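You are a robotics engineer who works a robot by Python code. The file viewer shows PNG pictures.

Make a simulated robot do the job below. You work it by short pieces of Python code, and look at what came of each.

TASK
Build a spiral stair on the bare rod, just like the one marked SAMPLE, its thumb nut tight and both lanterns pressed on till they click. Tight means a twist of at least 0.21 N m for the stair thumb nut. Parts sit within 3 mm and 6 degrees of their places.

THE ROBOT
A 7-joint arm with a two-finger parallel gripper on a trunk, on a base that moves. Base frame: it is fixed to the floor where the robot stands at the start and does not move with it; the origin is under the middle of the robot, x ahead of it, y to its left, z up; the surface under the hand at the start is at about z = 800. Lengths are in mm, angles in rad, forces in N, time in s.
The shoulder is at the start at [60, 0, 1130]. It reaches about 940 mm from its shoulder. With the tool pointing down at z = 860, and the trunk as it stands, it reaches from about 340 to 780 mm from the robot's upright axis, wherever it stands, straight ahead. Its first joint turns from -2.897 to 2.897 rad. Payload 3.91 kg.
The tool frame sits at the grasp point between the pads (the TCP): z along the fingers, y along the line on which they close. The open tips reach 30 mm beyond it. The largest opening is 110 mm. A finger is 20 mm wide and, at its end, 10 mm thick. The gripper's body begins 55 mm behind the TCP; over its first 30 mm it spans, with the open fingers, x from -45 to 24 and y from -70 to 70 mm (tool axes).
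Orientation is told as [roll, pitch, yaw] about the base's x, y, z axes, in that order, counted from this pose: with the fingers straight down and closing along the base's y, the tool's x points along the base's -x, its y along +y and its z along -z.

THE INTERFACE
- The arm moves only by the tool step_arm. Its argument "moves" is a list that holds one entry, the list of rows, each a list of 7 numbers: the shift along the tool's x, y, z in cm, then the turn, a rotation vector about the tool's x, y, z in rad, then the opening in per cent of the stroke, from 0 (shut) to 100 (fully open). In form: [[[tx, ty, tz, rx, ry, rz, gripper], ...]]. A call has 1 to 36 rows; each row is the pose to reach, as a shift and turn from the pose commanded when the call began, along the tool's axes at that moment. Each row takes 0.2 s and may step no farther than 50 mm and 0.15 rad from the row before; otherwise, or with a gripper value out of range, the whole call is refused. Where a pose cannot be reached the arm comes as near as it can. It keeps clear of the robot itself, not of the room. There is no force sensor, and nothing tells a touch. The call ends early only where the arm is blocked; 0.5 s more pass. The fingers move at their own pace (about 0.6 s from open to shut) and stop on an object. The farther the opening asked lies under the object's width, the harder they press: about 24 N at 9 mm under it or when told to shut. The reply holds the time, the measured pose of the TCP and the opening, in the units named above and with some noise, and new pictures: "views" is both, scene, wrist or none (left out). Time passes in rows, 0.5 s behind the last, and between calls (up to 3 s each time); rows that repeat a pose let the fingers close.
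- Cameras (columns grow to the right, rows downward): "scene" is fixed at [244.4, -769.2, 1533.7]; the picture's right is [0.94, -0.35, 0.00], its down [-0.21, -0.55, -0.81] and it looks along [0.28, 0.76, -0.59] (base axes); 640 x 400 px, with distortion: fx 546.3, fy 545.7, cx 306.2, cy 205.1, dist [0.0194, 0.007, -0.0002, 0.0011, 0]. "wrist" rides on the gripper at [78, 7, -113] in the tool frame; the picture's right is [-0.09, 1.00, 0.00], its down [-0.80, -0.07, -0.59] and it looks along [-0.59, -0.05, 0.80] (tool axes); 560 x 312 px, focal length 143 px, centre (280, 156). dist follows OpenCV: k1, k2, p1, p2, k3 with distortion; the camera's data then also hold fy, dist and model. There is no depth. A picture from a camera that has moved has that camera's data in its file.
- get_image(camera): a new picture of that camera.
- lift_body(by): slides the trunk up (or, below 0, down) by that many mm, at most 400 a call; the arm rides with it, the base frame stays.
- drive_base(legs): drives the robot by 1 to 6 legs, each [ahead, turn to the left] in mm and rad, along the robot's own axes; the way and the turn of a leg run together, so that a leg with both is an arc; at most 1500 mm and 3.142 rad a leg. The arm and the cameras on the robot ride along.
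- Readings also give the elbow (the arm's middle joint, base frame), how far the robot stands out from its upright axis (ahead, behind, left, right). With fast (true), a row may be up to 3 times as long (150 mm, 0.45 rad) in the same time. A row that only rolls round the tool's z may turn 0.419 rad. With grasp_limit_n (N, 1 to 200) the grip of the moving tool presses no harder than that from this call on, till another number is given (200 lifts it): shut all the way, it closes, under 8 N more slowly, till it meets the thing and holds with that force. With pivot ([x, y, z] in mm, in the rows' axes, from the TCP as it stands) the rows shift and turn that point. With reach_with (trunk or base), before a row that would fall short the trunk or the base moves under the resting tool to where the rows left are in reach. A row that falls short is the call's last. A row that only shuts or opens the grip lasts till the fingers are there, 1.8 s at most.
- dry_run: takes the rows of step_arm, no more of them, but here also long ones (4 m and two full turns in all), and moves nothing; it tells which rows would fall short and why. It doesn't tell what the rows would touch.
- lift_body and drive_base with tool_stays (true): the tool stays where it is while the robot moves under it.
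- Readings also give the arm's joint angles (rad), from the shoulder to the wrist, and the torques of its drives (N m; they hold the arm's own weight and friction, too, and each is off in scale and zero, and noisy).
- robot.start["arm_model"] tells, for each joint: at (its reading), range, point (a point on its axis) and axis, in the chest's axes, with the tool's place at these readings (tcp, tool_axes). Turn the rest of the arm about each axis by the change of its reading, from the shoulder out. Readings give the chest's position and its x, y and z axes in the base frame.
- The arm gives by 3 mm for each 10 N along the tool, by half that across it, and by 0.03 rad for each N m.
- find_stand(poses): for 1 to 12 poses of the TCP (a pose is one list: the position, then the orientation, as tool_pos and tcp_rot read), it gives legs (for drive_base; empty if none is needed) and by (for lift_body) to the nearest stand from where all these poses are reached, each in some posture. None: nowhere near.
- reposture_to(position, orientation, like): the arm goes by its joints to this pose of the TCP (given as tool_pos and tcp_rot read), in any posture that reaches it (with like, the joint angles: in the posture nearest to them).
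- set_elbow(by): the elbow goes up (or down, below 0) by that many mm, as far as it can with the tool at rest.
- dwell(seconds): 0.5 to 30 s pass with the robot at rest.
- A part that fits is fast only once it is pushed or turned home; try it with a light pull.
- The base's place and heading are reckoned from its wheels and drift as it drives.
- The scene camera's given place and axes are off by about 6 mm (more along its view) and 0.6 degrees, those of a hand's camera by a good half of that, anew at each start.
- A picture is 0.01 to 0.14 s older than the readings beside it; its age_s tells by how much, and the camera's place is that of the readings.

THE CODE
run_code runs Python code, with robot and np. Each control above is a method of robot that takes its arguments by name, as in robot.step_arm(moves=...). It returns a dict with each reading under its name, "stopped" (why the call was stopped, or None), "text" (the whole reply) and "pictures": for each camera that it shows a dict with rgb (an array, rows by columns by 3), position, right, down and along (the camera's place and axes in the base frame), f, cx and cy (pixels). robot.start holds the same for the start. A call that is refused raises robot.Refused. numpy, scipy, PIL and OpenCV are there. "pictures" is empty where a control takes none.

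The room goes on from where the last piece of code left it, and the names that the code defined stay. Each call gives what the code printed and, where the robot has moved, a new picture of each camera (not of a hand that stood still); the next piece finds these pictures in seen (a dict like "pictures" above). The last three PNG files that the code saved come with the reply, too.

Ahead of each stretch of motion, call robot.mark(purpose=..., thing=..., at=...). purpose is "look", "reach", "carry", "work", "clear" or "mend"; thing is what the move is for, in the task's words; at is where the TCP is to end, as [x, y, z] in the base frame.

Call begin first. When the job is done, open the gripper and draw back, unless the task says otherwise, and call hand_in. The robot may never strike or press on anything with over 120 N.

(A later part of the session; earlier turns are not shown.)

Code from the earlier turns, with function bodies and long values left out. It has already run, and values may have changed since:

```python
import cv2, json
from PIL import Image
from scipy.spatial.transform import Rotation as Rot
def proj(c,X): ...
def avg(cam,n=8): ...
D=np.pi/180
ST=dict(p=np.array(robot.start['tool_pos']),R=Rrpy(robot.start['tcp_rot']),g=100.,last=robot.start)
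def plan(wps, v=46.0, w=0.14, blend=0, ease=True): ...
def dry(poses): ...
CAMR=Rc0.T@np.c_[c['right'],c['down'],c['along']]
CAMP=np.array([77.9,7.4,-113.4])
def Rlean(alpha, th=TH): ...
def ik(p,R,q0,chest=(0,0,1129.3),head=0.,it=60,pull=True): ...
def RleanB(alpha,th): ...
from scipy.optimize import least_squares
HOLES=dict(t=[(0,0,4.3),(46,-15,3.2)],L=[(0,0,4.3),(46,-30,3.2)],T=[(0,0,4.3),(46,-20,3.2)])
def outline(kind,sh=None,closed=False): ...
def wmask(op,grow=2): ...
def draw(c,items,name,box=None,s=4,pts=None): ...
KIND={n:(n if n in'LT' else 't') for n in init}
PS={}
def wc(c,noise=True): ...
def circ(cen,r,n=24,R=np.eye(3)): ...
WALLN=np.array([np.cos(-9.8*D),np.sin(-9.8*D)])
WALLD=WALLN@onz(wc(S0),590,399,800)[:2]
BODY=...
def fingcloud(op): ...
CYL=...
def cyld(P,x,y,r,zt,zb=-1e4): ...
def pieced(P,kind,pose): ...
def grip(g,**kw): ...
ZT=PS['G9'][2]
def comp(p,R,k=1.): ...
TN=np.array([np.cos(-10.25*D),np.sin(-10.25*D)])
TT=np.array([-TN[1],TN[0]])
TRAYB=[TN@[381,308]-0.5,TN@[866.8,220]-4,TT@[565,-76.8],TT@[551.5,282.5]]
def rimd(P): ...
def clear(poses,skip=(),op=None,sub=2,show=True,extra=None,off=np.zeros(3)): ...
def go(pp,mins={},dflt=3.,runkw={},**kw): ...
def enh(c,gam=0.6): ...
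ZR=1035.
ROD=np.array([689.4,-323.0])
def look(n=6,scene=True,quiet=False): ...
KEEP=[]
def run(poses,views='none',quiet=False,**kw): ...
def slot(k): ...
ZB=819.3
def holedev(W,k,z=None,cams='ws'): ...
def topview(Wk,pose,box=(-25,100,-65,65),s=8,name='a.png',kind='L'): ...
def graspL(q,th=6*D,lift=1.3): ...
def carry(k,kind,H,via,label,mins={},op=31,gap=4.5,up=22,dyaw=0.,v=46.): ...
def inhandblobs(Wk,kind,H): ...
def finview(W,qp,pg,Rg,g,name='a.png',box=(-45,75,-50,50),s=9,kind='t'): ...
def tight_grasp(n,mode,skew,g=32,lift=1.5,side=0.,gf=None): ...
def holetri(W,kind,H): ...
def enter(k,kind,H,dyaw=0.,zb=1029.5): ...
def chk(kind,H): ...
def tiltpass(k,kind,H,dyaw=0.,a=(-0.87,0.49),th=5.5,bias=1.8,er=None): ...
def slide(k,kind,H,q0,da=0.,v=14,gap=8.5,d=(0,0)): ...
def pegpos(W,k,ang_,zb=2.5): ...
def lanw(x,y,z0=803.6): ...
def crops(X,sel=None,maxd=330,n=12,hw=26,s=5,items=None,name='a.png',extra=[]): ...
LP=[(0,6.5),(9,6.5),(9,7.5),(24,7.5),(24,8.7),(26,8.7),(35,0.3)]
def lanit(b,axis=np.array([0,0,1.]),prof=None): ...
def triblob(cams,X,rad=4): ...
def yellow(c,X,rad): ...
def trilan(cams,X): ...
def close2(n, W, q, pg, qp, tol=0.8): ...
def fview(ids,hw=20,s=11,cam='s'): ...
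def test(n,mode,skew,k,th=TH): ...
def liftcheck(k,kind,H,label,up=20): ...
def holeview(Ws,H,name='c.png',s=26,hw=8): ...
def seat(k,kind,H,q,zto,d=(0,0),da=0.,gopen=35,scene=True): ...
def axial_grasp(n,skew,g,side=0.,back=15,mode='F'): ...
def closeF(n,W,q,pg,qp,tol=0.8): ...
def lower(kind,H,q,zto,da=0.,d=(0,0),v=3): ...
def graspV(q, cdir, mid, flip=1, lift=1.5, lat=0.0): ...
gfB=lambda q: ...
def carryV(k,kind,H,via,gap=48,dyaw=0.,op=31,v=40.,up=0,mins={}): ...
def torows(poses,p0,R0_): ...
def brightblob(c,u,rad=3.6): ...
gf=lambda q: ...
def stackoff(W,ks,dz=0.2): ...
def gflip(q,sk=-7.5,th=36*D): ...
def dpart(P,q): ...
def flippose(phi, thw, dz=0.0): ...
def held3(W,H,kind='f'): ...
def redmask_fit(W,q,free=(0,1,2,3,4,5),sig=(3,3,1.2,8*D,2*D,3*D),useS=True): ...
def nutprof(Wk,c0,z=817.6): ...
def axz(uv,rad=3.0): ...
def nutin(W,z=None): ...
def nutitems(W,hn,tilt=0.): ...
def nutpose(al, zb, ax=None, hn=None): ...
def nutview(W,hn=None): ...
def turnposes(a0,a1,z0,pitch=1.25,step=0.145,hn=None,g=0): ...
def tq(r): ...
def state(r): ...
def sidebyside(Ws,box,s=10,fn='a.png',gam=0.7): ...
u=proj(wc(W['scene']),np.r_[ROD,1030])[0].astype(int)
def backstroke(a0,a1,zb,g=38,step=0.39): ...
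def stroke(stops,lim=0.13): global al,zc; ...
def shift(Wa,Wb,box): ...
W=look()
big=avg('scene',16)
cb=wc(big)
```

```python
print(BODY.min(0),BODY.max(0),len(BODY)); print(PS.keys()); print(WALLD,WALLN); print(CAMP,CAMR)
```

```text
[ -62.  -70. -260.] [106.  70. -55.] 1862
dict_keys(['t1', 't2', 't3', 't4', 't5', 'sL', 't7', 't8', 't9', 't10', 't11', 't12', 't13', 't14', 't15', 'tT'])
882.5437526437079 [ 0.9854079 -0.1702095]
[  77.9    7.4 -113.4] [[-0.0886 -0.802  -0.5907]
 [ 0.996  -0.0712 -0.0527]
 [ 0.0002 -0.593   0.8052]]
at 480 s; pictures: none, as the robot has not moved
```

```python
from scipy.ndimage import gaussian_filter, binary_dilation
_RC={}
def raygrid(c,box,ss=4):
    key=(round(c['f'],2),box,ss)
    if key not in _RC:
        V,U=np.mgrid[box[1]*ss:box[3]*ss,box[0]*ss:box[2]*ss]; uv=np.c_[(U.ravel()+.5)/ss,(V.ravel()+.5)/ss]
        K=np.array([[c['f'],0,c['cx']],[0,c.get('fy',c['f']),c['cy']],[0,0,1.]]); d=np.array(c['dist']) if 'dist' in c else np.zeros(5)
        _RC[key]=(cv2.undistortPoints(uv[:,None,:],K,d)[:,0],U.shape)
    xy,sh=_RC[key]; r=xy[:,:1]*c['right']+xy[:,1:]*c['down']+c['along']; return r,sh
def revrender(c,box,b,axis,segs,ss=4,sig=0.75):
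    # segs: (h0,r0,h1,r1,label); returns per-label blurred coverage and shading bases
    r,sh=raygrid(c,box,ss); axis=axis/np.linalg.norm(axis); o=np.array(c['position'])-b
    e1=o-axis*(o@axis); e1/=np.linalg.norm(e1); e2=np.cross(axis,e1); M=np.c_[e1,e2,axis]; o=o@M; r=r@M
    T=np.full(len(r),1e9); Lb=np.zeros(len(r),int)
    for h0,r0,h1,r1,lab in segs:
        k=(r1-r0)/(h1-h0); ro=r0+k*(o[2]-h0)
        A=r[:,0]**2+r[:,1]**2-(k*r[:,2])**2; B=o[0]*r[:,0]+o[1]*r[:,1]-ro*k*r[:,2]; C=o[0]**2+o[1]**2-ro**2; ds=B*B-A*C; ok=ds>0; sq=np.sqrt(np.abs(ds))
        for t in((-B-sq)/A,(-B+sq)/A):
            h=o[2]+t*r[:,2]; m=ok&(h>=h0)&(h<=h1)&(t>0)&(t<T); T[m]=t[m]; Lb[m]=lab
        for hh,rr in((h0,r0),(h1,r1)):
            t=(hh-o[2])/r[:,2]; m=(np.hypot(o[0]+t*r[:,0],o[1]+t*r[:,1])<=rr)&(t>0)&(t<T-1e-6); T[m]=t[m]; Lb[m]=lab
    P=o+np.where(Lb>0,T,0)[:,None]*r; rho=np.maximum(np.hypot(P[:,0],P[:,1]),1); n1,n2=P[:,0]/rho,P[:,1]/rho
    dn=lambda a:gaussian_filter(a.reshape(sh).astype(float),sig*ss).reshape(sh[0]//ss,ss,sh[1]//ss,ss).mean((1,3))
    cov={l:dn(Lb==l) for l in sorted({s[4] for s in segs})}
    ex=[dn((Lb==l)*n_) for l in cov if l>1 for n_ in(n1,n2)]
    return cov,ex
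def lansegs(s): rb,h1,ry,h2,rr,h3=s[:6]; return [(0,rb,h1,rb,1),(h1,ry,h2,ry,2),(h2,rr,h3,s[6] if len(s)>6 else 0.3,3)]
def lanbox(c,b,axis=np.array([0,0,1.]),pad=4):
    P=np.vstack([proj(c,circ(np.array(b)+h*axis,9)) for h in(0,27,37)]); lo=np.floor(P.min(0)-pad).astype(int); hi=np.ceil(P.max(0)+pad).astype(int); H_,W_=c['rgb'].shape[:2]
    return (max(lo[0],0),max(lo[1],0),min(hi[0],W_),min(hi[1],H_))
def lanres(c,box,mask,b,axis,s,bg=None,ret=False,sig=0.75):
    cov,ex=revrender(c,box,np.array(b,float),np.array(axis,float),lansegs(s),sig=sig); b0=1-sum(cov.values()); im=c['rgb'][box[1]:box[3],box[0]:box[2]]
    if bg is None:
        Y,X=np.mgrid[-1:1:b0.shape[0]*1j,-1:1:b0.shape[1]*1j]; B=[b0*X**i*Y**j for i in range(4) for j in range(4-i)]
    else: B=[b0*x for x in bg]
    A=np.stack(list(cov.values())+ex+B,-1); Am=A[mask]; co=np.linalg.solve(Am.T@Am+1e-3*np.eye(Am.shape[1]),Am.T@im[mask])
    if ret: return A@co,im
    return (Am@co-im[mask]).ravel()
def lanmask(c,box,b,axis,s,grow=2):
    cov,_=revrender(c,box,np.array(b,float),np.array(axis,float),lansegs(s)); return binary_dilation(sum(cov.values())>0.3,iterations=grow)
UP=np.array([0,0,1.])
LS=np.array([7.,10.5,7.3,26,8.5,37,0.5])
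vs=[(60,583.5,-69.5),(59,583.5,-69.5),(45,583.5,-69.5),(166,584,-69.5),(1,583.5,-69.5),(56,583.5,-69.5),(165,584,-69.5),(149,584,-69.5),(190,340,27.3),(56,340,27.3),(130,340,27.3),(60,340,27.3),(81,340,27.3)]
V_=[]
for i,x,y in vs:
    c=wc(KEEP[i]); box=lanbox(c,(x,y,803.6)); V_.append([c,box,lanmask(c,box,(x,y,803.6),UP,LS),np.array([x,y,803.6])])
def fitpos(v,s):
    c,box,m,b=v; o=least_squares(lambda d:lanres(c,box,m,b+np.r_[d-1,0],UP,s),[1,1],diff_step=0.2,loss='soft_l1',f_scale=6,max_nfev=8); v[3]=b+np.r_[o.x-1,0]; v[2]=lanmask(c,box,v[3],UP,s)
def numjac(f,x,h): return np.stack([(f(x+h*e)-f(x-h*e))/(2*h) for e in np.eye(len(x))],1)
def gn(f,x,h=0.25,it=6,fs=6.,lam=1e-3,prior=None):
    x=np.array(x,float); x0=x.copy()
    for k in range(it):
        r_=f(x); J=numjac(f,x,h); w=1/np.sqrt(1+(r_/fs)**2); H=J.T@(J*w[:,None]); g_=J.T@(w*r_)
        if prior is not None: H=H+np.diag(prior); g_=g_+prior*(x-x0)
        dx=-np.linalg.solve(H+lam*np.diag(np.diag(H))+1e-6*np.eye(len(x)),g_); x+=np.clip(dx,-1.5,1.5)
        if abs(dx).max()<0.02: break
    return x,float(np.sqrt(np.mean(f(x)**2)))
import time; t0=time.time()
for rep in range(3):
    for v in V_:
        c,box,m,b=v; d,e=gn(lambda d:lanres(c,box,m,b+np.r_[d,0],UP,LS),[0,0],it=3); v[3]=b+np.r_[d,0]; v[2]=lanmask(c,box,v[3],UP,LS)
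    LS,e=gn(lambda s:np.concatenate([lanres(c,box,m,b,UP,s) for c,box,m,b in V_]),LS,it=2); print(LS.round(2),e,time.time()-t0)
print([(vs[i][0],v[3][:2].round(1)) for i,v in enumerate(V_)])
def tile(pairs,fn,s=7,w=300):
    T=[]
    for a,b in pairs:
        t=np.zeros((2*w,w,3),np.uint8)
        for j,x in enumerate((b,a)):
            x=cv2.resize((255*(np.clip(x,0,255)/255)**.7).astype(np.uint8),None,fx=s,fy=s,interpolation=cv2.INTER_CUBIC)[:w,:w]; t[j*w:j*w+x.shape[0],:x.shape[1]]=x
        T.append(t)
    Image.fromarray(np.hstack(T)).save(fn)
P_=[lanres(c,box,m,b,UP,LS,ret=True) for c,box,m,b in V_]; tile(P_[:6],'a.png',6,250); tile(P_[6:],'b.png',6,250)
```

```text
[ 6.7  11.23  7.07 25.78  8.23 36.72 -0.37] 7.202753883982204 16.48590350151062
[ 6.62 11.54  7.04 25.62  8.15 36.35 -0.46] 6.460940494784879 33.38632845878601
[ 6.61 11.67  7.04 25.58  8.1  36.1  -0.38] 6.246473650407081 48.445306062698364
[(60, array([582.8, -69.6])), (59, array([583.7, -69.1])), (45, array([582.2, -70.3])), (166, array([583.9, -67.7])), (1, array([582.4, -69.7])), (56, array([583.9, -70.3])), (165, array([582.1, -68. ])), (149, array([584.9, -68.8])), (190, array([340.4,  26.1])), (56, array([338. ,  26.7])), (130, array([338.1,  26.2])), (60, array([337. ,  27.7])), (81, array([338.8,  26.7]))]
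at 480 s; pictures: a.png, b.png
```

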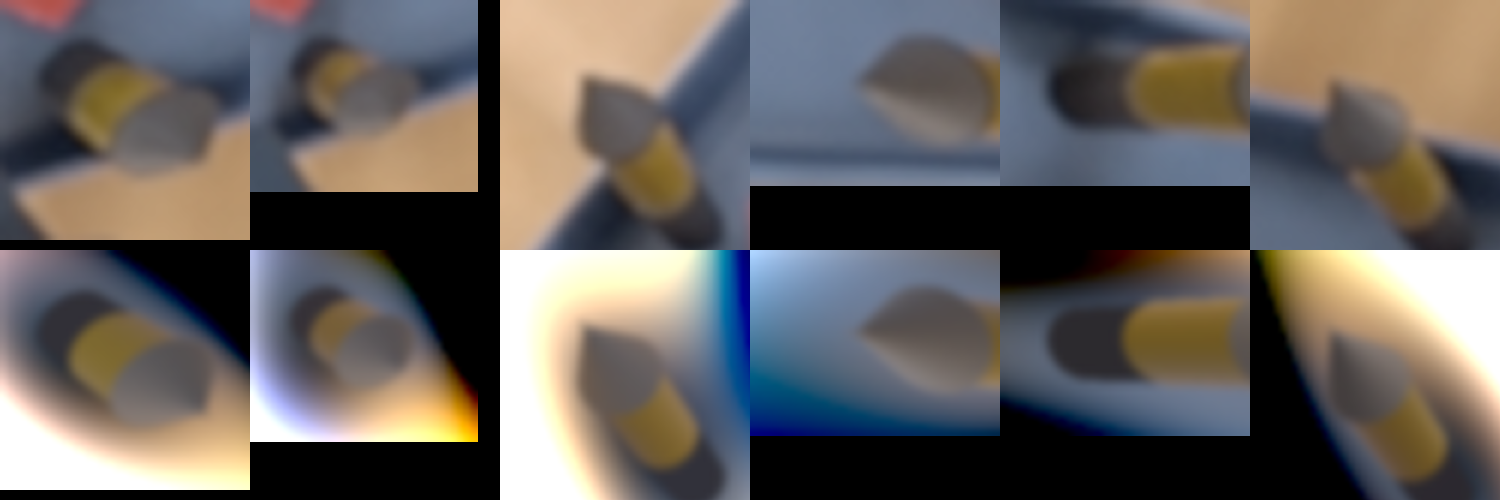

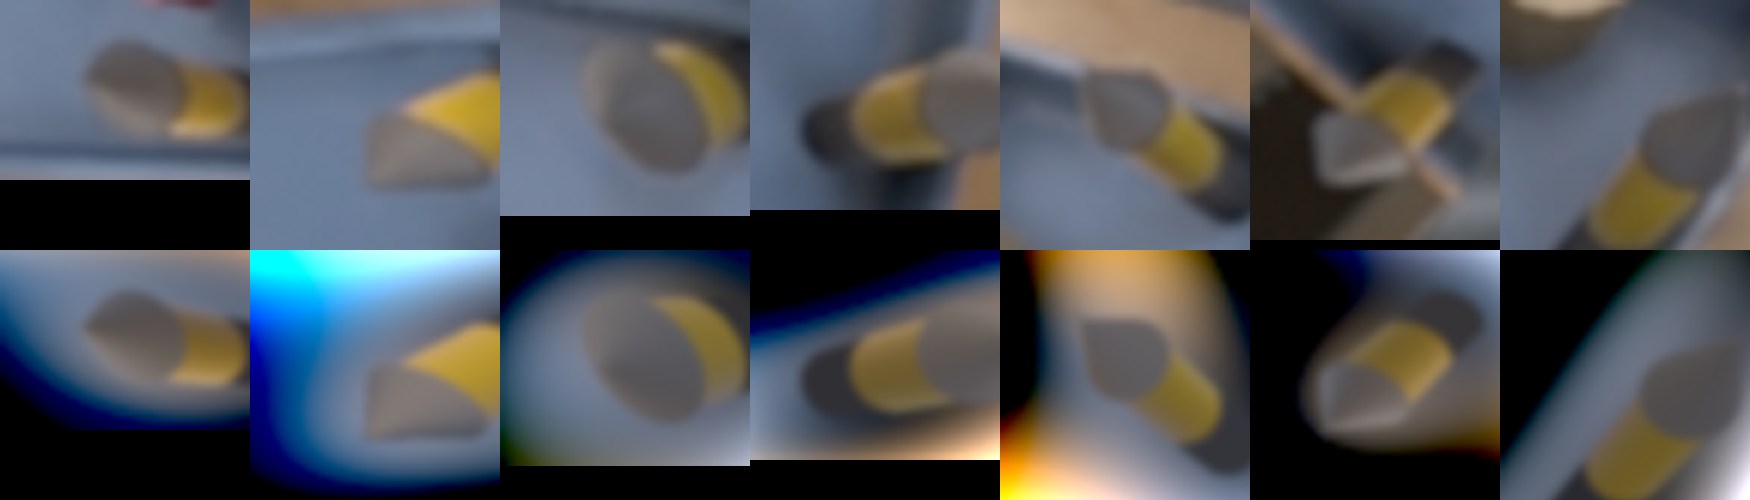

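```python
LS=np.array([6.75,11.8,7.03,25.7,8.1,35.8,0.0])
def fitlan(c,b,axis=UP,dirs=None,it=6,s=None,excl=None,show=None):
    s=LS if s is None else s; b=np.array(b,float); dirs=np.eye(3)[:2] if dirs is None else np.array(dirs)
    for rep in range(2):
        box=lanbox(c,b,axis); m=lanmask(c,box,b,axis,s)
        if excl is not None: m&=~excl[box[1]:box[3],box[0]:box[2]]
        d,e=gn(lambda d:lanres(c,box,m,b+d@dirs,axis,s),np.zeros(len(dirs)),it=it); b=b+d@dirs
    if show: tile([lanres(c,box,m,b,axis,s,ret=True)],show,12,480)
    return b,round(e,2)
LAN2,e=fitlan(cb,(584.5,-69,803.6)); print(LAN2.round(2),e); LAN1,e=fitlan(cb,(340.5,27.3,803.6)); print(LAN1.round(2),e)
print('rim gaps',LAN2[:2]@TT-TRAYB[2],LAN1[:2]@TN-TRAYB[0])
for k in KEEP[-4:]:
    c=wc(k); print(proj(c,LAN2+[0,0,18]).round(0),end=' ')
    try: print(fitlan(c,LAN2))
    except Exception as e: print(e)
print(HOLES)
for k in (6,16): s=slot(k); print(k,s,s[3]/D)
print(PS['sL'],PS['tT'],PS['t7'][3]/D,PS['t8'][3]/D)
o=outline('T',closed=True)[0]; print(np.hypot(*o.T).max(), np.hypot(*outline('t',closed=True)[0].T).max(),np.hypot(*outline('L',closed=True)[0].T).max())
```

```text
[586.71 -67.63 803.6 ] 9.2
[340.58  27.99 803.6 ] 5.39
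rim gaps 12.890864481431578 10.550077513995461
[[392. 117.]] (array([586.2620676 , -67.71398651, 803.6       ]), 3.88)
[[414.  72.]] (array([586.2317785 , -66.91779383, 803.6       ]), 4.52)
[[424.  27.]] (array([586.05287059, -67.35637245, 803.6       ]), 5.07)
[[426.   3.]] (array([586.12027371, -67.3330997 , 803.6       ]), 4.13)
{'t': [(0, 0, 4.3), (46, -15, 3.2)], 'L': [(0, 0, 4.3), (46, -30, 3.2)], 'T': [(0, 0, 4.3), (46, -21, 3.2)], 'f': [(0, 0, 4.3), (46, 15, 3.2)]}
6 [ 689.4        -323.          891.3           4.89913921] 280.7
16 [ 689.4        -323.         1011.3          10.50164611] 601.7
[ 689.4        -323.          891.3           4.89913921] [ 689.4        -323.         1011.3          10.50164611] 325.7 355.69999999999993
63.968969141175364 61.8479259033014 86.41102197561047
at 480 s; pictures: none, as the robot has not moved
```

```python
def pinsegs(s): r_,h=s[:2]; return [(0,r_,h-2,r_,2),(h-2,r_,h,r_-1.3,3)]
def genres(c,box,mask,b,axis,segs,ret=False,sig=0.75,deg=2):
    cov,ex=revrender(c,box,np.array(b,float),np.array(axis,float),segs,sig=sig); b0=1-sum(cov.values()); im=c['rgb'][box[1]:box[3],box[0]:box[2]]
    Y,X=np.mgrid[-1:1:b0.shape[0]*1j,-1:1:b0.shape[1]*1j]; B=[b0*X**i*Y**j for i in range(deg+1) for j in range(deg+1-i)]
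    A=np.stack(list(cov.values())+B,-1); Am=A[mask]; co=np.linalg.solve(Am.T@Am+1e-3*np.eye(Am.shape[1]),Am.T@im[mask])
    if ret: return A@co,im
    return (Am@co-im[mask]).ravel()
def pinview(c,b,s):
    uv=proj(c,np.array(b)+[0,0,4])[0].astype(int); box=(uv[0]-9,uv[1]-9,uv[0]+10,uv[1]+10)
    cov,_=revrender(c,box,np.array(b,float),UP,pinsegs(s)); return box,binary_dilation(sum(cov.values())>0.3,iterations=2)
def fitpin(c,b,s,dirs=None):
    b=np.array(b,float); dirs=np.eye(3)[:2] if dirs is None else np.array(dirs)
    for rep in range(2):
        box,m=pinview(c,b,s); d,e=gn(lambda d:genres(c,box,m,b+d@dirs,UP,pinsegs(s)),np.zeros(len(dirs)),it=5); b=b+d@dirs
    return b,round(e,1),genres(c,box,m,b,UP,pinsegs(s),ret=True)
PINS=np.array([2.5,7.])
for nm,b in (('T',(676.8,-373.3,1011.3)),('L',(695.5,-396.8,891.3))):
    T_=[]
    for k in [cb]+KEEP[-6:]:
        c=k if k is cb else wc(k); uv=proj(c,np.array(b))[0]
        if k is not cb and (wmask(k['op'])[int(uv[1]),int(uv[0])]): continue
        bb,e,pr=fitpin(c,b,PINS); T_.append(pr); v=np.array(b)-c['position']; print(nm,uv.round(0),bb.round(2),e,'view az',round(np.arctan2(v[1],v[0])/D),'zen',round(np.arctan2(np.hypot(*v[:2]),-v[2])/D))
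    tile(T_,'a.png' if nm=='T' else 'b.png',12,228)
```

```text
T [508. 289.] [ 675.62 -373.85 1011.3 ] 9.9 view az 43 zen 48
T [328. 117.] [ 677.88 -370.95 1011.3 ] 4.8 view az -174 zen 27
T [327. 117.] [ 678.05 -372.16 1011.3 ] 3.3 view az -174 zen 27
T [246.  99.] [ 677.54 -374.51 1011.3 ] 4.8 view az -8 zen 19
T [237. 113.] [ 675.27 -374.03 1011.3 ] 5.8 view az -27 zen 25
T [235. 124.] [ 675.2  -374.16 1011.3 ] 5.5 view az -39 zen 29
T [235. 129.] [ 676.92 -373.63 1011.3 ] 5.0 view az -44 zen 30
L [511. 356.] [ 695.6  -396.53  891.3 ] 7.9 view az 40 zen 42
L [317.  73.] [ 695.07 -396.22  891.3 ] 1.0 view az -151 zen 14
L [316.  72.] [ 693.8 -397.3  891.3] 1.6 view az -151 zen 14
L [242.  82.] [ 693.77 -397.09  891.3 ] 1.3 view az -24 zen 16
L [240.  96.] [ 695.77 -398.65  891.3 ] 0.4 view az -35 zen 20
L [241. 107.] [ 697.67 -399.82  891.3 ] 0.4 view az -42 zen 23
L [243. 111.] [ 691.91 -399.15  891.3 ] 2.5 view az -46 zen 24
at 480 s; pictures: a.png, b.png
```

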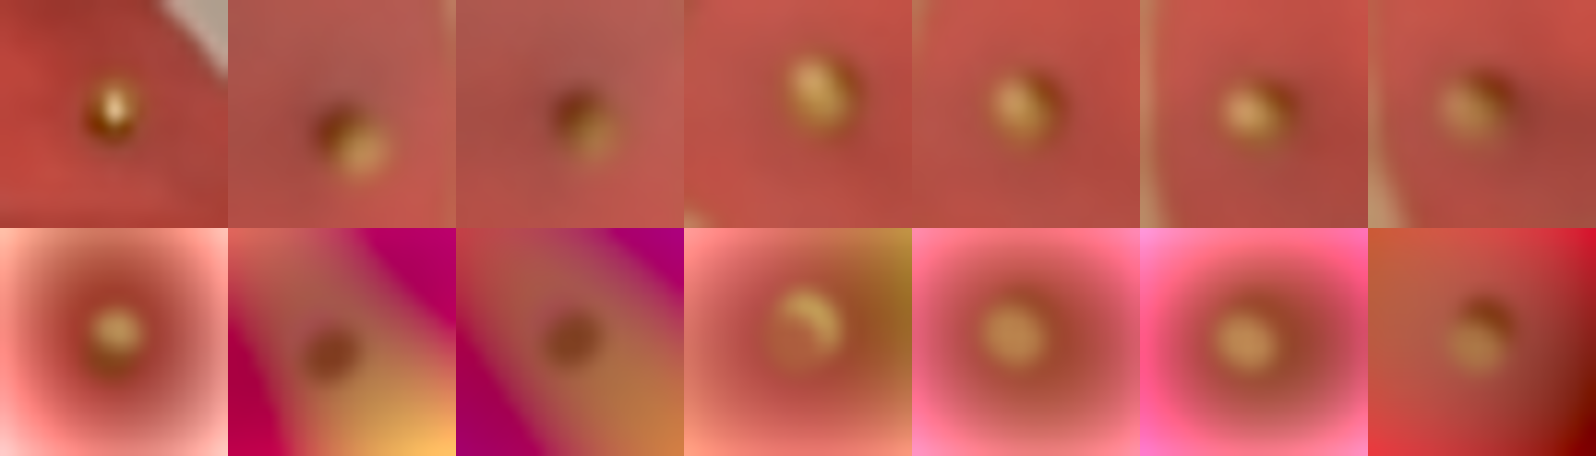

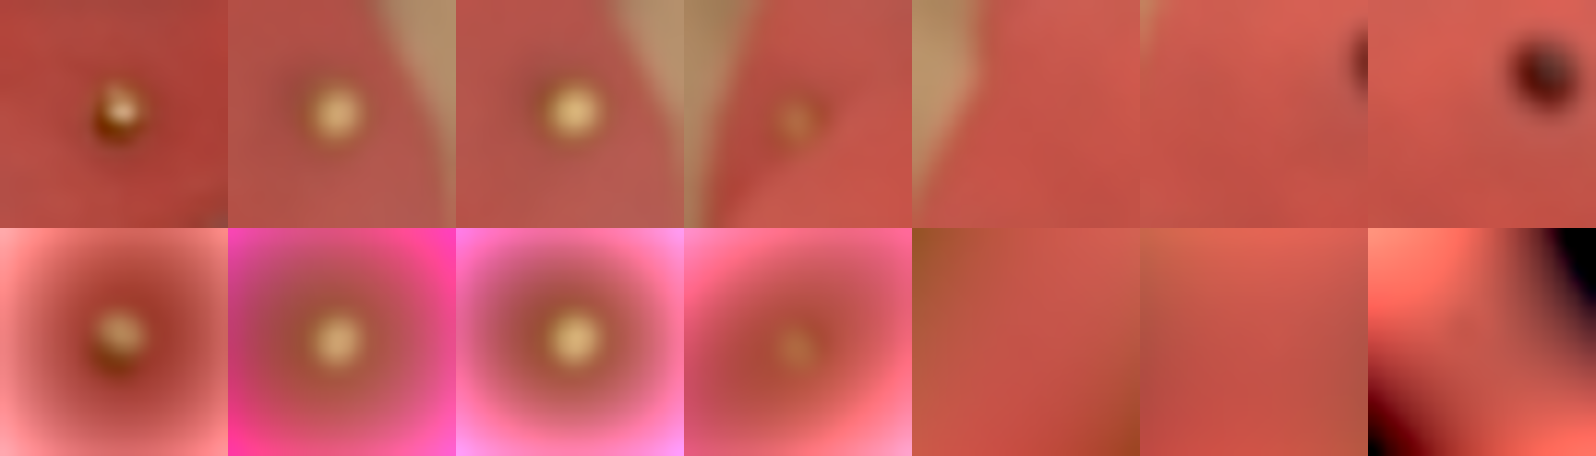

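```python
PINL=np.array([695.2,-396.7,891.3]); PINT=np.array([676.3,-373.4,1011.3])
CYL['pinT']=(PINT[0],PINT[1],3,1020); CYL['nut']=(ROD[0],ROD[1],15,1028,1011)
CYL['lan1']=(*LAN1[:2],8.2,840); CYL['lan2']=(*LAN2[:2],8.2,840)
r=ST['last']; CH=np.array(r['chest position']); HD=np.arctan2(r['chest axes'][0][1],r['chest axes'][0][0]); print(CH,HD,r['chest axes'])
def statclear(p,R,op,skip=()):
    P=np.vstack([BODY,fingcloud(op)])@R.T+p
    d=dict(floor=P[:,2].min()-(ZT-12),wall=WALLD-(P[:,:2]@WALLN).max(),rod=cyld(P,*ROD,4,ZR).min(),disc=cyld(P,*ROD,100,ZB).min(),rim=rimd(P))
    for n,c_ in CYL.items(): d[n]=cyld(P,*c_).min()
    for n in PS: d[n]=pieced(P,KIND[n],PS[n])
    return {n:round(float(v),1) for n,v in sorted(d.items(),key=lambda x:x[1]) if n not in skip and v<25}
def lanpose(b,R,roof=(0,0,21.)):  # tool pose that has the roof's rim centre at 'roof' in the tool frame
    return np.array(b)+[0,0,26]-R@np.array(roof)
q0=r['joint angles']
for typ,fn in (('top',Rlean),('below',RleanB)):
    for al_ in (-125,-105,-85,-65):
        for th in (20,30,40):
            R=fn(al_,th*D); p=lanpose(PINL,R); c0=statclear(p,R,30,('sL','pinL','post')); c1=statclear(p+[0,0,25],R,16,('sL','pinL','post'))
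            qq=np.array(q0); qq[6]=np.clip(-(((al_ if typ=='top' else al_+180)+50+180)%360-180)*D,-2.8,2.8); q,e,e2=ik(p,R,qq,CH,HD,pull=False)
            print(typ,al_,th,list(c0.items())[:2],list(c1.items())[:2],q.round(2),round(e,1))
```

```text
[  44.1   -3.8 1128.8] -0.1668748828120244 [[0.9861, -0.1661, 0.0001], [0.1661, 0.9861, 0.0], [-0.0001, 0.0, 1.0]]
top -125 20 [('tT', -1.8), ('t15', -0.6)] [('pinT', 3.4), ('tT', 5.5)] [ 0.32  1.27 -0.6   0.76  0.94  1.36  1.19] 0.0
top -125 30 [('pinT', 0.9), ('tT', 11.1)] [('pinT', 7.0), ('tT', 13.6)] [ 0.4   1.29 -0.51  0.72  1.03  1.42  1.13] 0.0
top -125 40 [('pinT', 0.9), ('t7', 23.6)] [('pinT', 7.8), ('tT', 22.8)] [ 0.48  1.34 -0.43  0.65  1.11  1.48  1.1 ] 0.0
top -105 20 [('pinT', 2.2), ('tT', 9.5)] [('pinT', 5.1), ('tT', 14.0)] [ 0.42  1.44 -0.61  0.33  0.91  1.6   1.04] 0.0
top -105 30 [('pinT', 1.5), ('t7', 17.7)] [('pinT', 4.7), ('tT', 22.6)] [ 0.55  1.58 -0.53  0.03  1.    1.77  1.14] 15.1
top -105 40 [('pinT', 1.2), ('t7', 19.1)] [('pinT', 4.5)] [ 0.59  1.6  -0.46  0.03  1.08  1.83  1.13] 30.3
top -85 20 [('pinT', 9.5), ('t7', 11.1)] [('pinT', 9.4), ('tT', 17.3)] [ 0.36  1.4  -0.64  0.44  0.86  1.66  0.67] 21.8
top -85 30 [('pinT', 8.8), ('t7', 12.7)] [('pinT', 8.8)] [ 0.41  1.41 -0.6   0.44  0.92  1.78  0.65] 46.4
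top -85 40 [('pinT', 8.5), ('t7', 13.9)] [('pinT', 8.5), ('wall', 22.8)] [ 0.46  1.43 -0.57  0.44  0.99  1.9   0.63] 69.8
top -65 20 [('t7', 10.1), ('tT', 14.2)] [('pinT', 13.6), ('wall', 14.4)] [ 0.33  1.4  -0.69  0.44  0.81  1.72  0.35] 38.6
top -65 30 [('wall', -9.6), ('t7', 10.4)] [('wall', -9.6), ('pinT', 13.0)] [ 0.37  1.41 -0.68  0.44  0.85  1.87  0.32] 70.4
top -65 40 [('wall', -30.8), ('t7', 10.1)] [('wall', -30.8), ('pinT', 12.7)] [ 0.4   1.43 -0.64  0.45  0.86  1.91  0.31] 82.2
below -125 20 [('tT', -5.8), ('t15', -0.6)] [('pinT', 3.4), ('tT', 5.5)] [ 0.32  1.27 -0.6   0.76  0.94  1.36 -1.95] 0.0
below -125 30 [('tT', -2.3), ('pinT', 0.9)] [('pinT', 7.0), ('tT', 13.6)] [ 0.4   1.29 -0.51  0.72  1.03  1.42 -2.01] 0.0
below -125 40 [('pinT', 0.9), ('tT', 12.6)] [('pinT', 7.8), ('tT', 22.8)] [ 0.48  1.34 -0.43  0.65  1.11  1.48 -2.04] 0.0
below -105 20 [('tT', -4.6), ('pinT', -0.5)] [('pinT', 5.1), ('tT', 13.1)] [ 0.42  1.44 -0.61  0.33  0.91  1.6  -2.1 ] 0.0
below -105 30 [('pinT', 1.5), ('tT', 6.3)] [('pinT', 4.7), ('tT', 22.1)] [ 0.55  1.58 -0.53  0.03  1.    1.77 -2.  ] 15.1
below -105 40 [('pinT', 1.2), ('t7', 19.1)] [('pinT', 4.5)] [ 0.59  1.6  -0.46  0.03  1.08  1.83 -2.02] 30.3
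below -85 20 [('tT', -4.4), ('pinT', 7.0)] [('pinT', 9.4), ('tT', 16.7)] [ 0.36  1.4  -0.64  0.44  0.86  1.66 -2.47] 21.8
below -85 30 [('pinT', 8.8), ('tT', 10.6)] [('pinT', 8.8), ('tT', 24.3)] [ 0.41  1.41 -0.6   0.44  0.92  1.78 -2.49] 46.4
below -85 40 [('pinT', 8.5), ('t7', 13.9)] [('pinT', 8.5), ('wall', 22.8)] [ 0.46  1.43 -0.57  0.44  0.99  1.9  -2.51] 69.8
below -65 20 [('tT', -2.8), ('t7', 10.1)] [('pinT', 13.6), ('wall', 14.4)] [ 0.33  1.4  -0.68  0.44  0.8   1.72 -2.79] 38.6
below -65 30 [('wall', -9.6), ('t7', 10.4)] [('wall', -9.6), ('pinT', 13.0)] [ 0.37  1.41 -0.68  0.44  0.84  1.87 -2.82] 70.4
below -65 40 [('wall', -30.8), ('t7', 10.1)] [('wall', -30.8), ('pinT', 12.7)] [ 0.4   1.42 -0.63  0.44  0.86  1.91 -2.83] 82.4
at 480 s; pictures: none, as the robot has not moved
```

```python
CYL['pinT']=(PINT[0],PINT[1],3,1020,1011); CYL['pinL']=(PINL[0],PINL[1],3,900,891)
THL=38*D; ROOF=np.array([3.,0,18.])
for al_ in (-122,-128,-135):
    R=Rlean(al_,THL); p=lanpose(PINL,R,ROOF); qq=np.array(q0); qq[6]=1.1; q,e,e2=ik(p,R,qq,CH,HD,pull=False)
    print(al_,statclear(p,R,32,('post',)),statclear(p+[0,0,25],R,16,('post',)),q.round(2),round(e,1))
Rg=Rlean(-103,THL); pg=lanpose(LAN2,Rg,ROOF); print(pg,statclear(pg,Rg,35))
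ph=pg-28*Rg[:,2]
p0,R0c=ST['p'],ST['R']
pp1=[(p0,R0c,38)]
ST_g=ST['g']; ST['g']=38
pp2=plan([(p0+[0,0,34],R0c,38,30),(p0+[-45,70,30],Rlean(-30,8*D),36),(ph+[5,-30,70],Rlean(-95,33*D),33),(ph,Rg,32,32)],blend=2); ST['g']=ST_g
print(len(pp2)); print(clear(pp2)); print(dry(pp2))
```

```text
-122 {'sL': 8.5, 'pinL': 13.2, 't5': 20.8, 't7': 21.1} {'tT': 23.9} [ 0.48  1.38 -0.48  0.57  1.11  1.53  1.11] 0.0
-128 {'sL': 8.5, 'pinL': 13.2, 't5': 20.1, 't15': 21.1, 'tT': 22.2, 't7': 23.0} {'tT': 19.1} [ 0.44  1.31 -0.49  0.75  1.15  1.43  1.1 ] 0.0
-135 {'sL': 8.5, 'pinL': 13.2, 't15': 14.6, 'tT': 17.0, 't5': 18.4, 't14': 23.6} {'tT': 12.6, 't15': 19.9} [ 0.41  1.24 -0.49  0.9   1.19  1.33  1.11] 0.0
[583.68537767 -80.72720766 841.93720914] {'rim': 5.4, 'floor': 8.6, 'lan2': 9.3}
18
clear {'nut': -4.6, 'rod': 6.4, 'tT': 7.4, 'lan2': 11.7, 'pinT': 17.3, 't15': 19.4, 'rim': 19.8}
{'nut': -4.6, 'rod': 6.4, 'tT': 7.4, 'lan2': 11.7, 'pinT': 17.3, 't15': 19.4, 'rim': 19.8}
every row is in reach
at 480 s; pictures: scene, wrist
```

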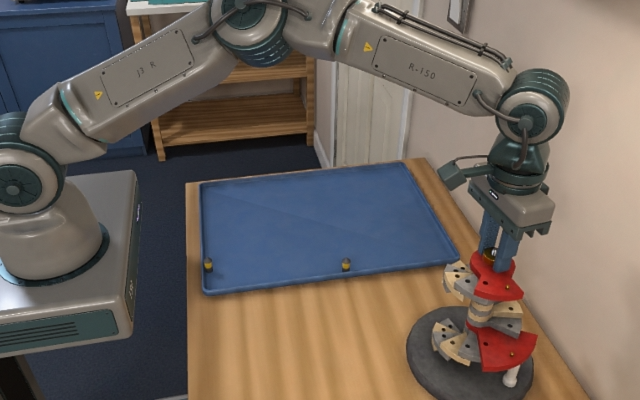

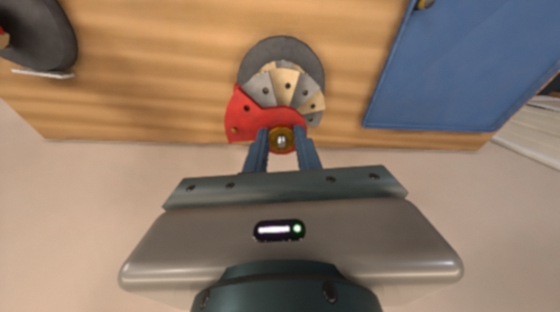

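```python
robot.mark(purpose='clear',thing='thumb nut',at=[float(x) for x in p0+[0,0,34]])
r=run([(p0,R0c,38),(p0+[0,0,10],R0c,38),(p0+[0,0,34],R0c,38)],quiet=True); state(r)
robot.mark(purpose='reach',thing='lantern',at=[float(x) for x in pg])
pp=plan([(p0+[-45,70,34],Rlean(-30,8*D),36),(ph+[5,-30,70],Rlean(-95,33*D),33),(ph,Rg,32,32)],blend=2)
r=go(pp); W=look()
cw=wc(W); b,e=fitlan(cw,LAN2,show='a.png'); print(b.round(2),e,'vs',LAN2.round(2))
uu=proj(cw,LAN2+[0,0,20])[0].astype(int); draw(enh(cw,0.7),lanit(b,prof=[(0,6.75),(11.8,6.75),(11.8,7.03),(25.7,7.03),(25.7,8.1),(25.8,8.1),(35.8,0.1)])(cw),'b.png',(uu[0]-45,uu[1]-35,uu[0]+45,uu[1]+45),10)
sidebyside([KEEP[-2],KEEP[-1]],(u[0]-60,u[1]-14,u[0]+50,u[1]+135),6,'c.png')
```

```text
t 480.9 open 42.3 z 1079.0 cmd 1078.68 yaw err 0.28 F [ 0.4 -0.1  0.1] tau7 0.05 raw 0.04 q7 -0.756
clear {'lan2': 11.7, 'rod': 13.8, 'rim': 19.8}
t 484.8 open 35.7 q [-0.28  1.09 -0.72  1.85  1.45  1.31  0.32] chest z 1130.3
at [578.38 -95.18 862.18] err [-1.42  2.35 -1.82] [-0.16  0.06 -0.01]
[585.42 -68.59 803.6 ] 3.21 vs [586.71 -67.63 803.6 ]
at 485 s; pictures: scene, wrist, a.png, b.png, c.png
```

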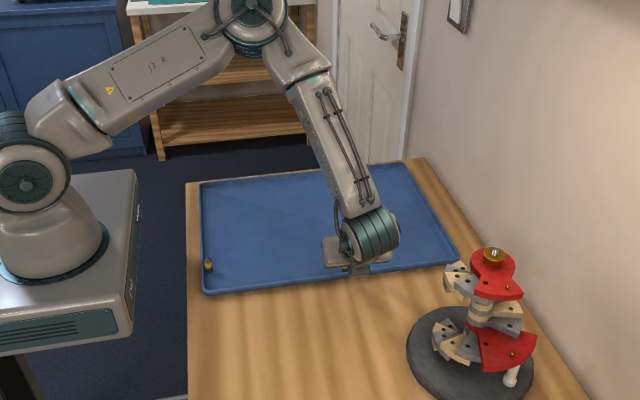

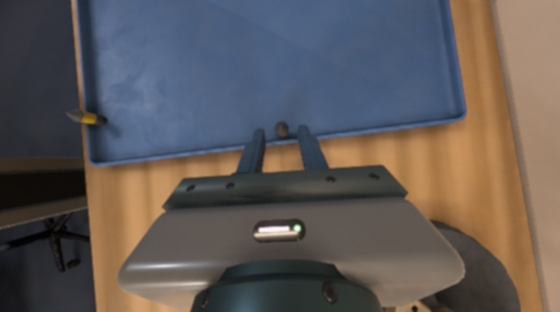

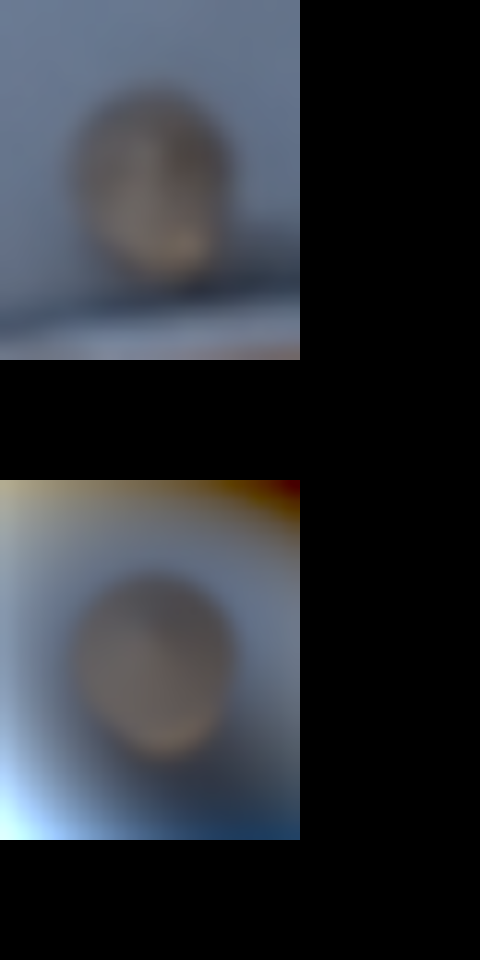

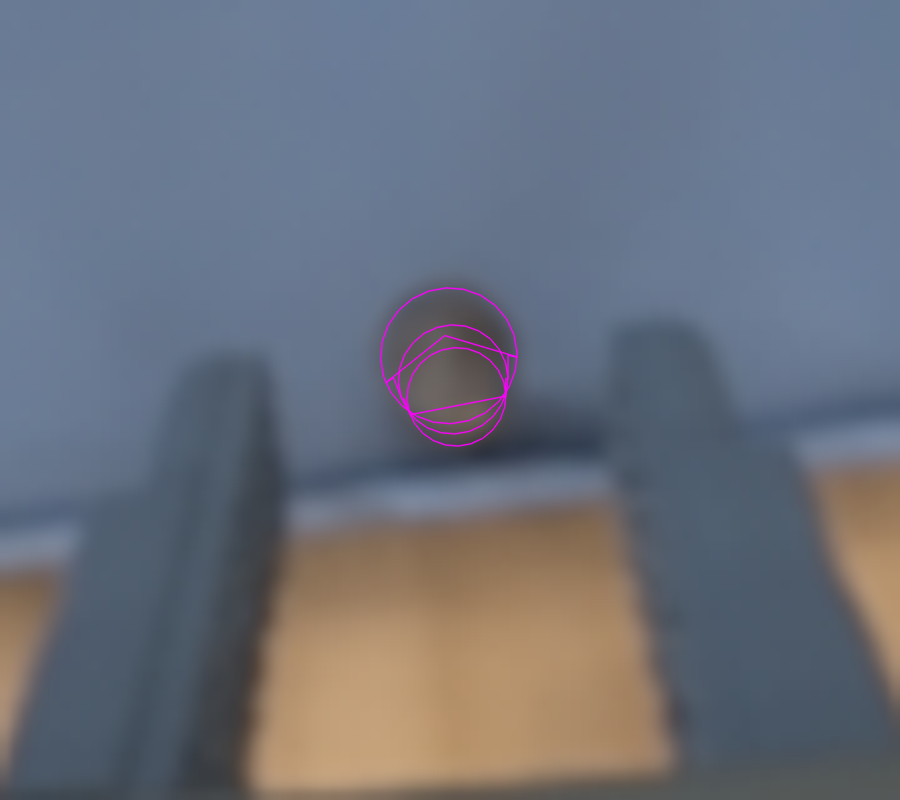

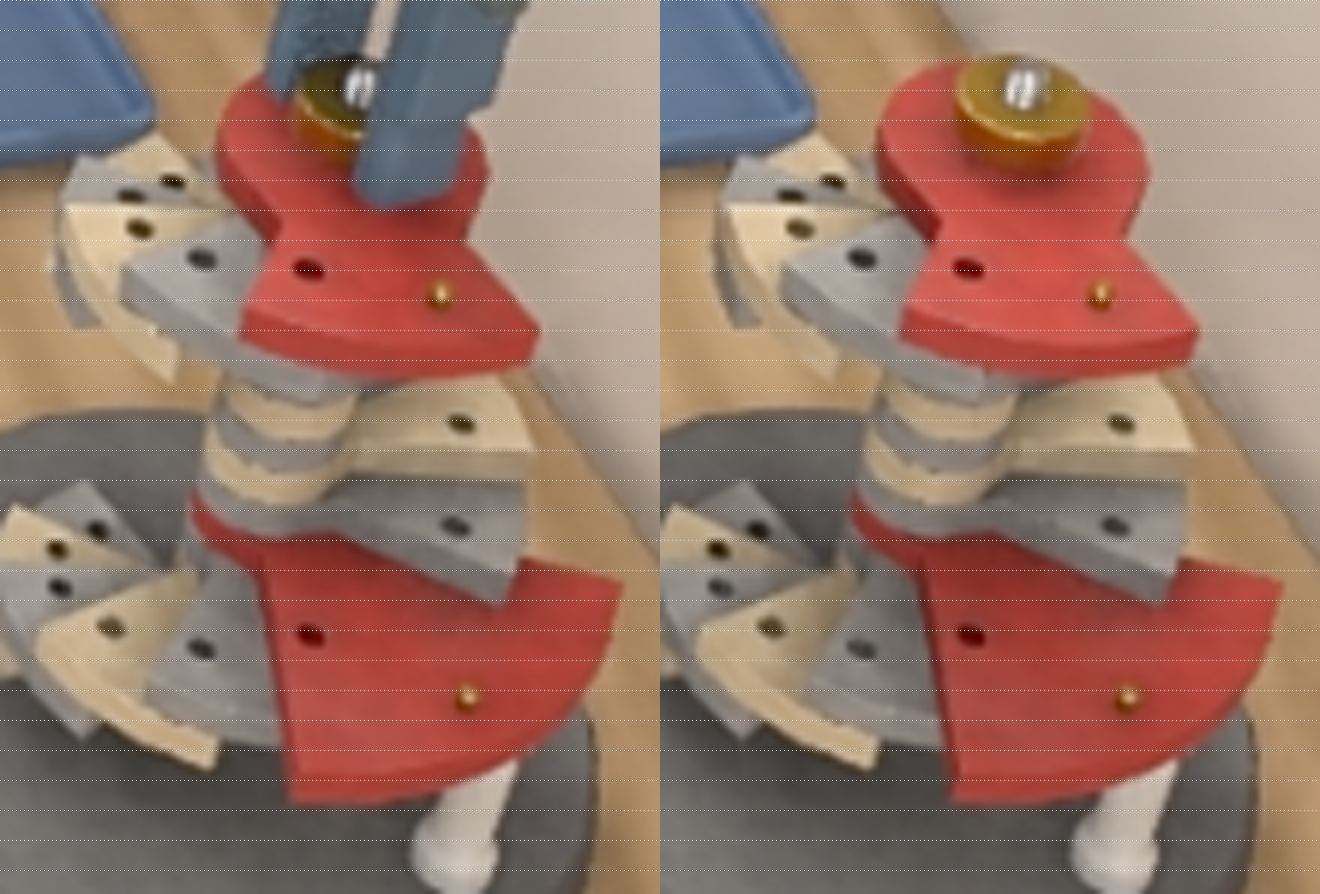

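```python
LAN2=np.array([585.6,-68.3,803.6]); CYL['lan2']=(*LAN2[:2],8.2,840)
pg=lanpose(LAN2,Rg,ROOF); pc,Rc=comp(pg,Rg,0.6)
r=go(plan([(pc,Rc,26,14)]),mins=dict(lan2=1),off=0.6*ST['err']); W=look()
def toolmask(op): return wmask(op,1)
def inhand(W,b,axis=UP):
    return W['R'].T@(np.array(b)+26*axis-W['p']), W['R'].T@axis
cw=wc(W); b,e=fitlan(cw,LAN2,show='a.png',excl=toolmask(W['op'])); print(b.round(2),e,'roof in tool',inhand(W,b)[0].round(2)); print(statclear(W['p'],W['R'],W['op']))
LPR=[(0,6.75),(11.8,6.75),(11.8,7.03),(25.7,7.03),(25.7,8.1),(25.8,8.1),(35.8,0.1)]
uu=proj(cw,LAN2+[0,0,20])[0].astype(int); draw(enh(cw,0.7),lanit(b,prof=LPR)(cw)[1:],'b.png',(uu[0]-35,uu[1]-28,uu[0]+35,uu[1]+32),13)
```

```text
clear {'rim': 5.0, 'lan2': 6.1, 'floor': 8.6}
t 486.0 open 28.9 q [-0.3   1.13 -0.7   1.84  1.5   1.3   0.31] chest z 1129.8
at [582.1  -79.68 841.37] err [-1.32  3.13 -1.66] [ 0.19 -0.08  0.03]
[585.41 -69.15 803.6 ] 3.32 roof in tool [ 1.34  0.85 16.06]
{'lan2': 5.4, 'rim': 6.0, 'floor': 8.0}
at 486 s; pictures: scene, wrist, a.png, b.png
```

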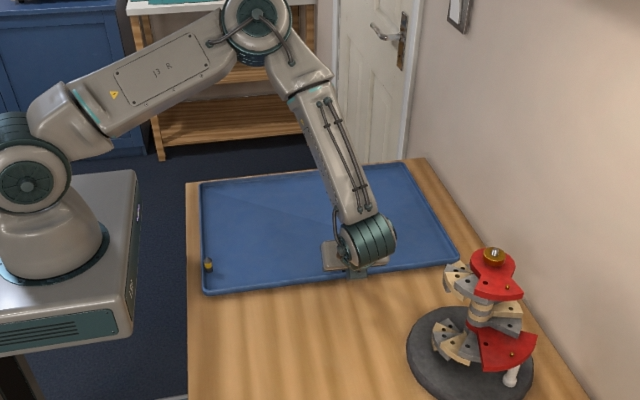

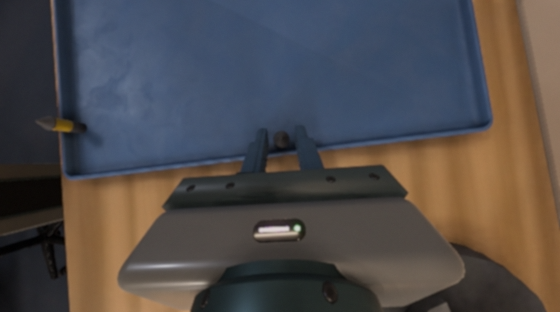

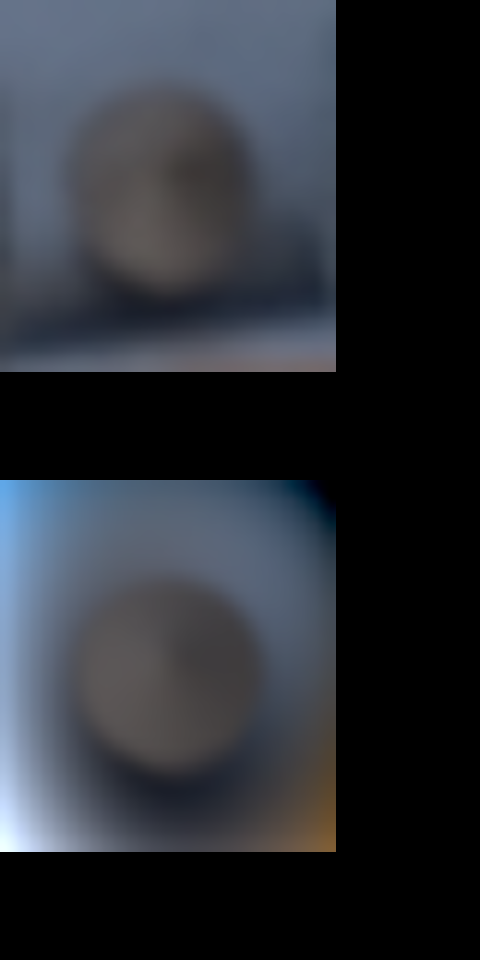

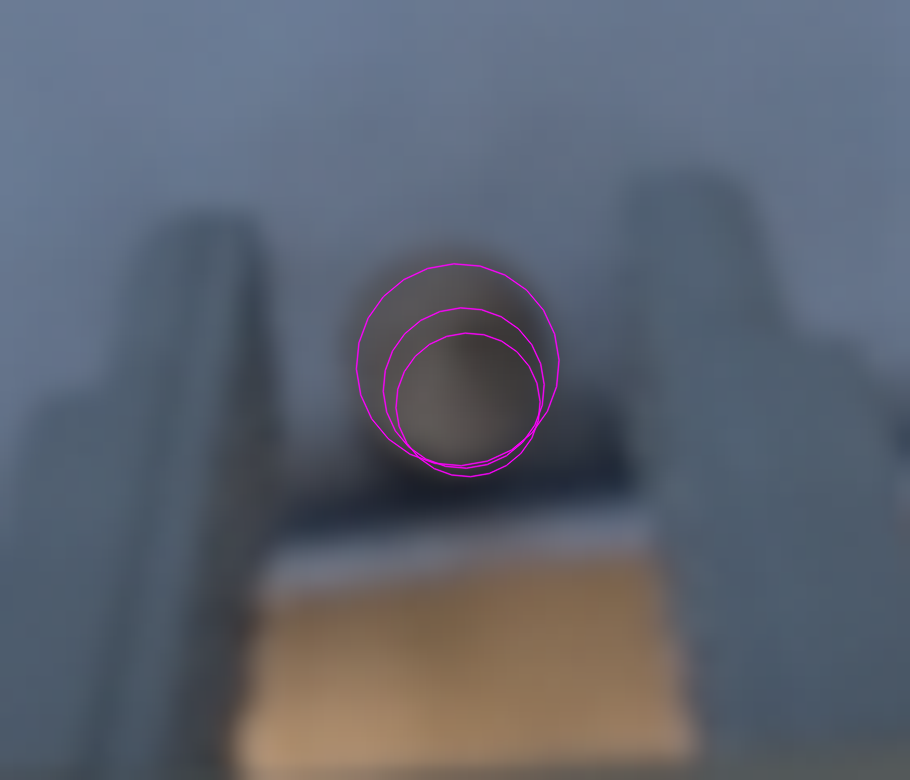

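```python
Wpre=W
r=grip(0); W=look(); cw=wc(W)
def wcrop(Ws,fn,box=(256,112,308,164),s=9,gam=0.7,items=None):
    T=[]
    for i,W_ in enumerate(Ws):
        draw(enh(wc(W_),gam),(items[i] if items else []),fn,box,s); T.append(np.array(Image.open(fn)))
    Image.fromarray(np.hstack(T)).save(fn)
wcrop([Wpre,W],'a.png',s=14,gam=0.55)
```

```text
t 486.6 open 15.0 q [-0.3   1.13 -0.7   1.84  1.5   1.3   0.31] chest z 1129.8
at [582.03 -80.86 842.23] err [-1.4   1.95 -0.8 ] [ 0.22 -0.08  0.02]
at 487 s; pictures: scene, wrist, a.png
```

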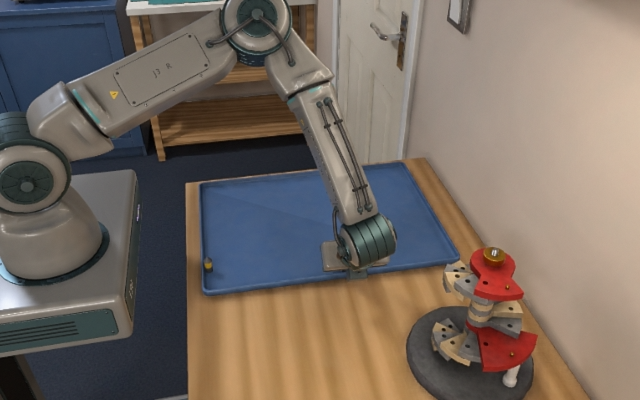

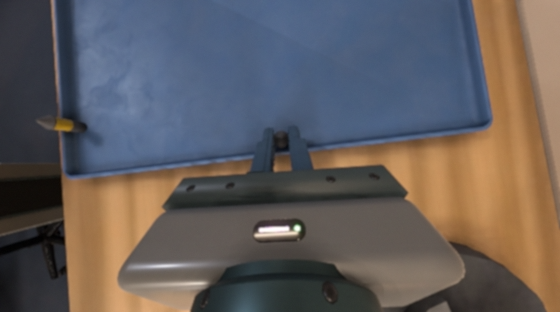

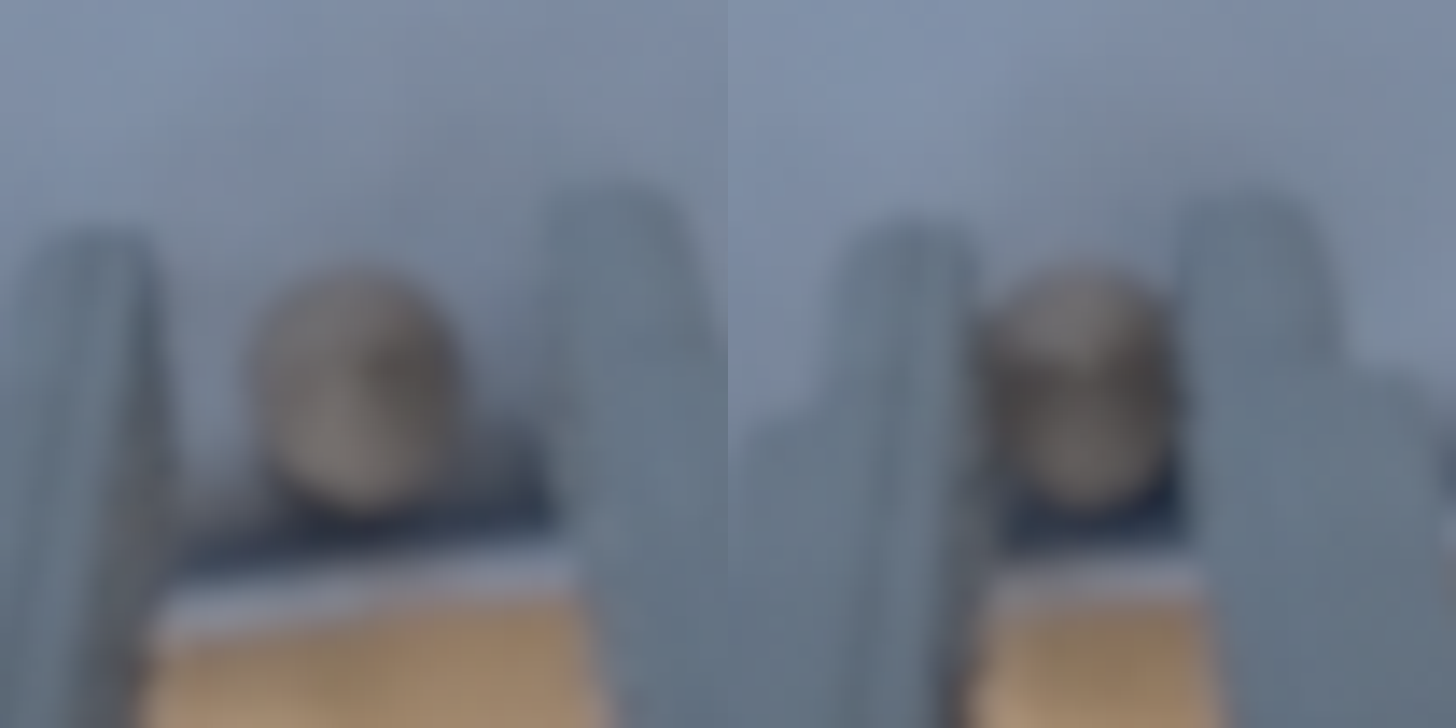

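```python
Wg=W
pm=(W['p']+Wpre['p'])/2; LR=W['R'].T@(np.array([585.0,-68.6,803.6+26])-pm); LR[1]=0; LA=W['R'].T@UP; print('roof in tool',LR.round(2),'axis',LA.round(3))
def lanR(al_,LA):
    R=Rlean(al_,np.arctan2(LA[0],-LA[2])); a=R@LA; return Rot.from_rotvec(np.cross(a,UP)).as_matrix()@R
def lanp(b,R,LR=None): return np.array(b)+[0,0,26]-R@(globals()['LR'] if LR is None else LR)
def lancloud(LR,LA):
    e1=np.cross([0,1.,0],LA); e1/=np.linalg.norm(e1); e2=np.cross(LA,e1)
    return np.array([LR+(h-26)*LA+r_*(np.cos(a)*e1+np.sin(a)*e2) for h,r_ in((0,7),(0,0),(0,3.5),(12,7),(26,8.1),(36,0)) for a in np.arange(12)*np.pi/6])
EX=lancloud(LR,LA); del CYL['lan2']
ALL=-126; RL=lanR(ALL,LA); uo=np.array([np.cos(ALL*D),np.sin(ALL*D),0])
pL=lanp(PINL,RL); pH=lanp(PINL+22*uo+[0,0,17],RL)
p0,R0c=ST['p'],ST['R']
wps=[(p0+[0,0,28],R0c,0,20),(lanp((552,-170,880),lanR(-110,LA)),lanR(-110,LA),0,34),(lanp((535,-300,905),lanR(-118,LA)),lanR(-118,LA),0,38),(lanp((575,-415,915),RL),RL,0,38),(lanp((645,-440,915),RL),RL,0,34),(pH,RL,0,22)]
pp=plan(wps,blend=2.5); print(len(pp)); print(clear(pp,op=15,extra=EX)); print(dry(pp))
```

```text
roof in tool [ 1.87  0.   17.03] axis [ 0.62   0.001 -0.784]
19
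clear {'rim': 1.0, 'floor': 11.8, 'pinL': 14.6, 'sL': 17.0}
{'rim': 1.0, 'floor': 11.8, 'pinL': 14.6, 'sL': 17.0}
every row is in reach
at 487 s; pictures: scene, wrist
```

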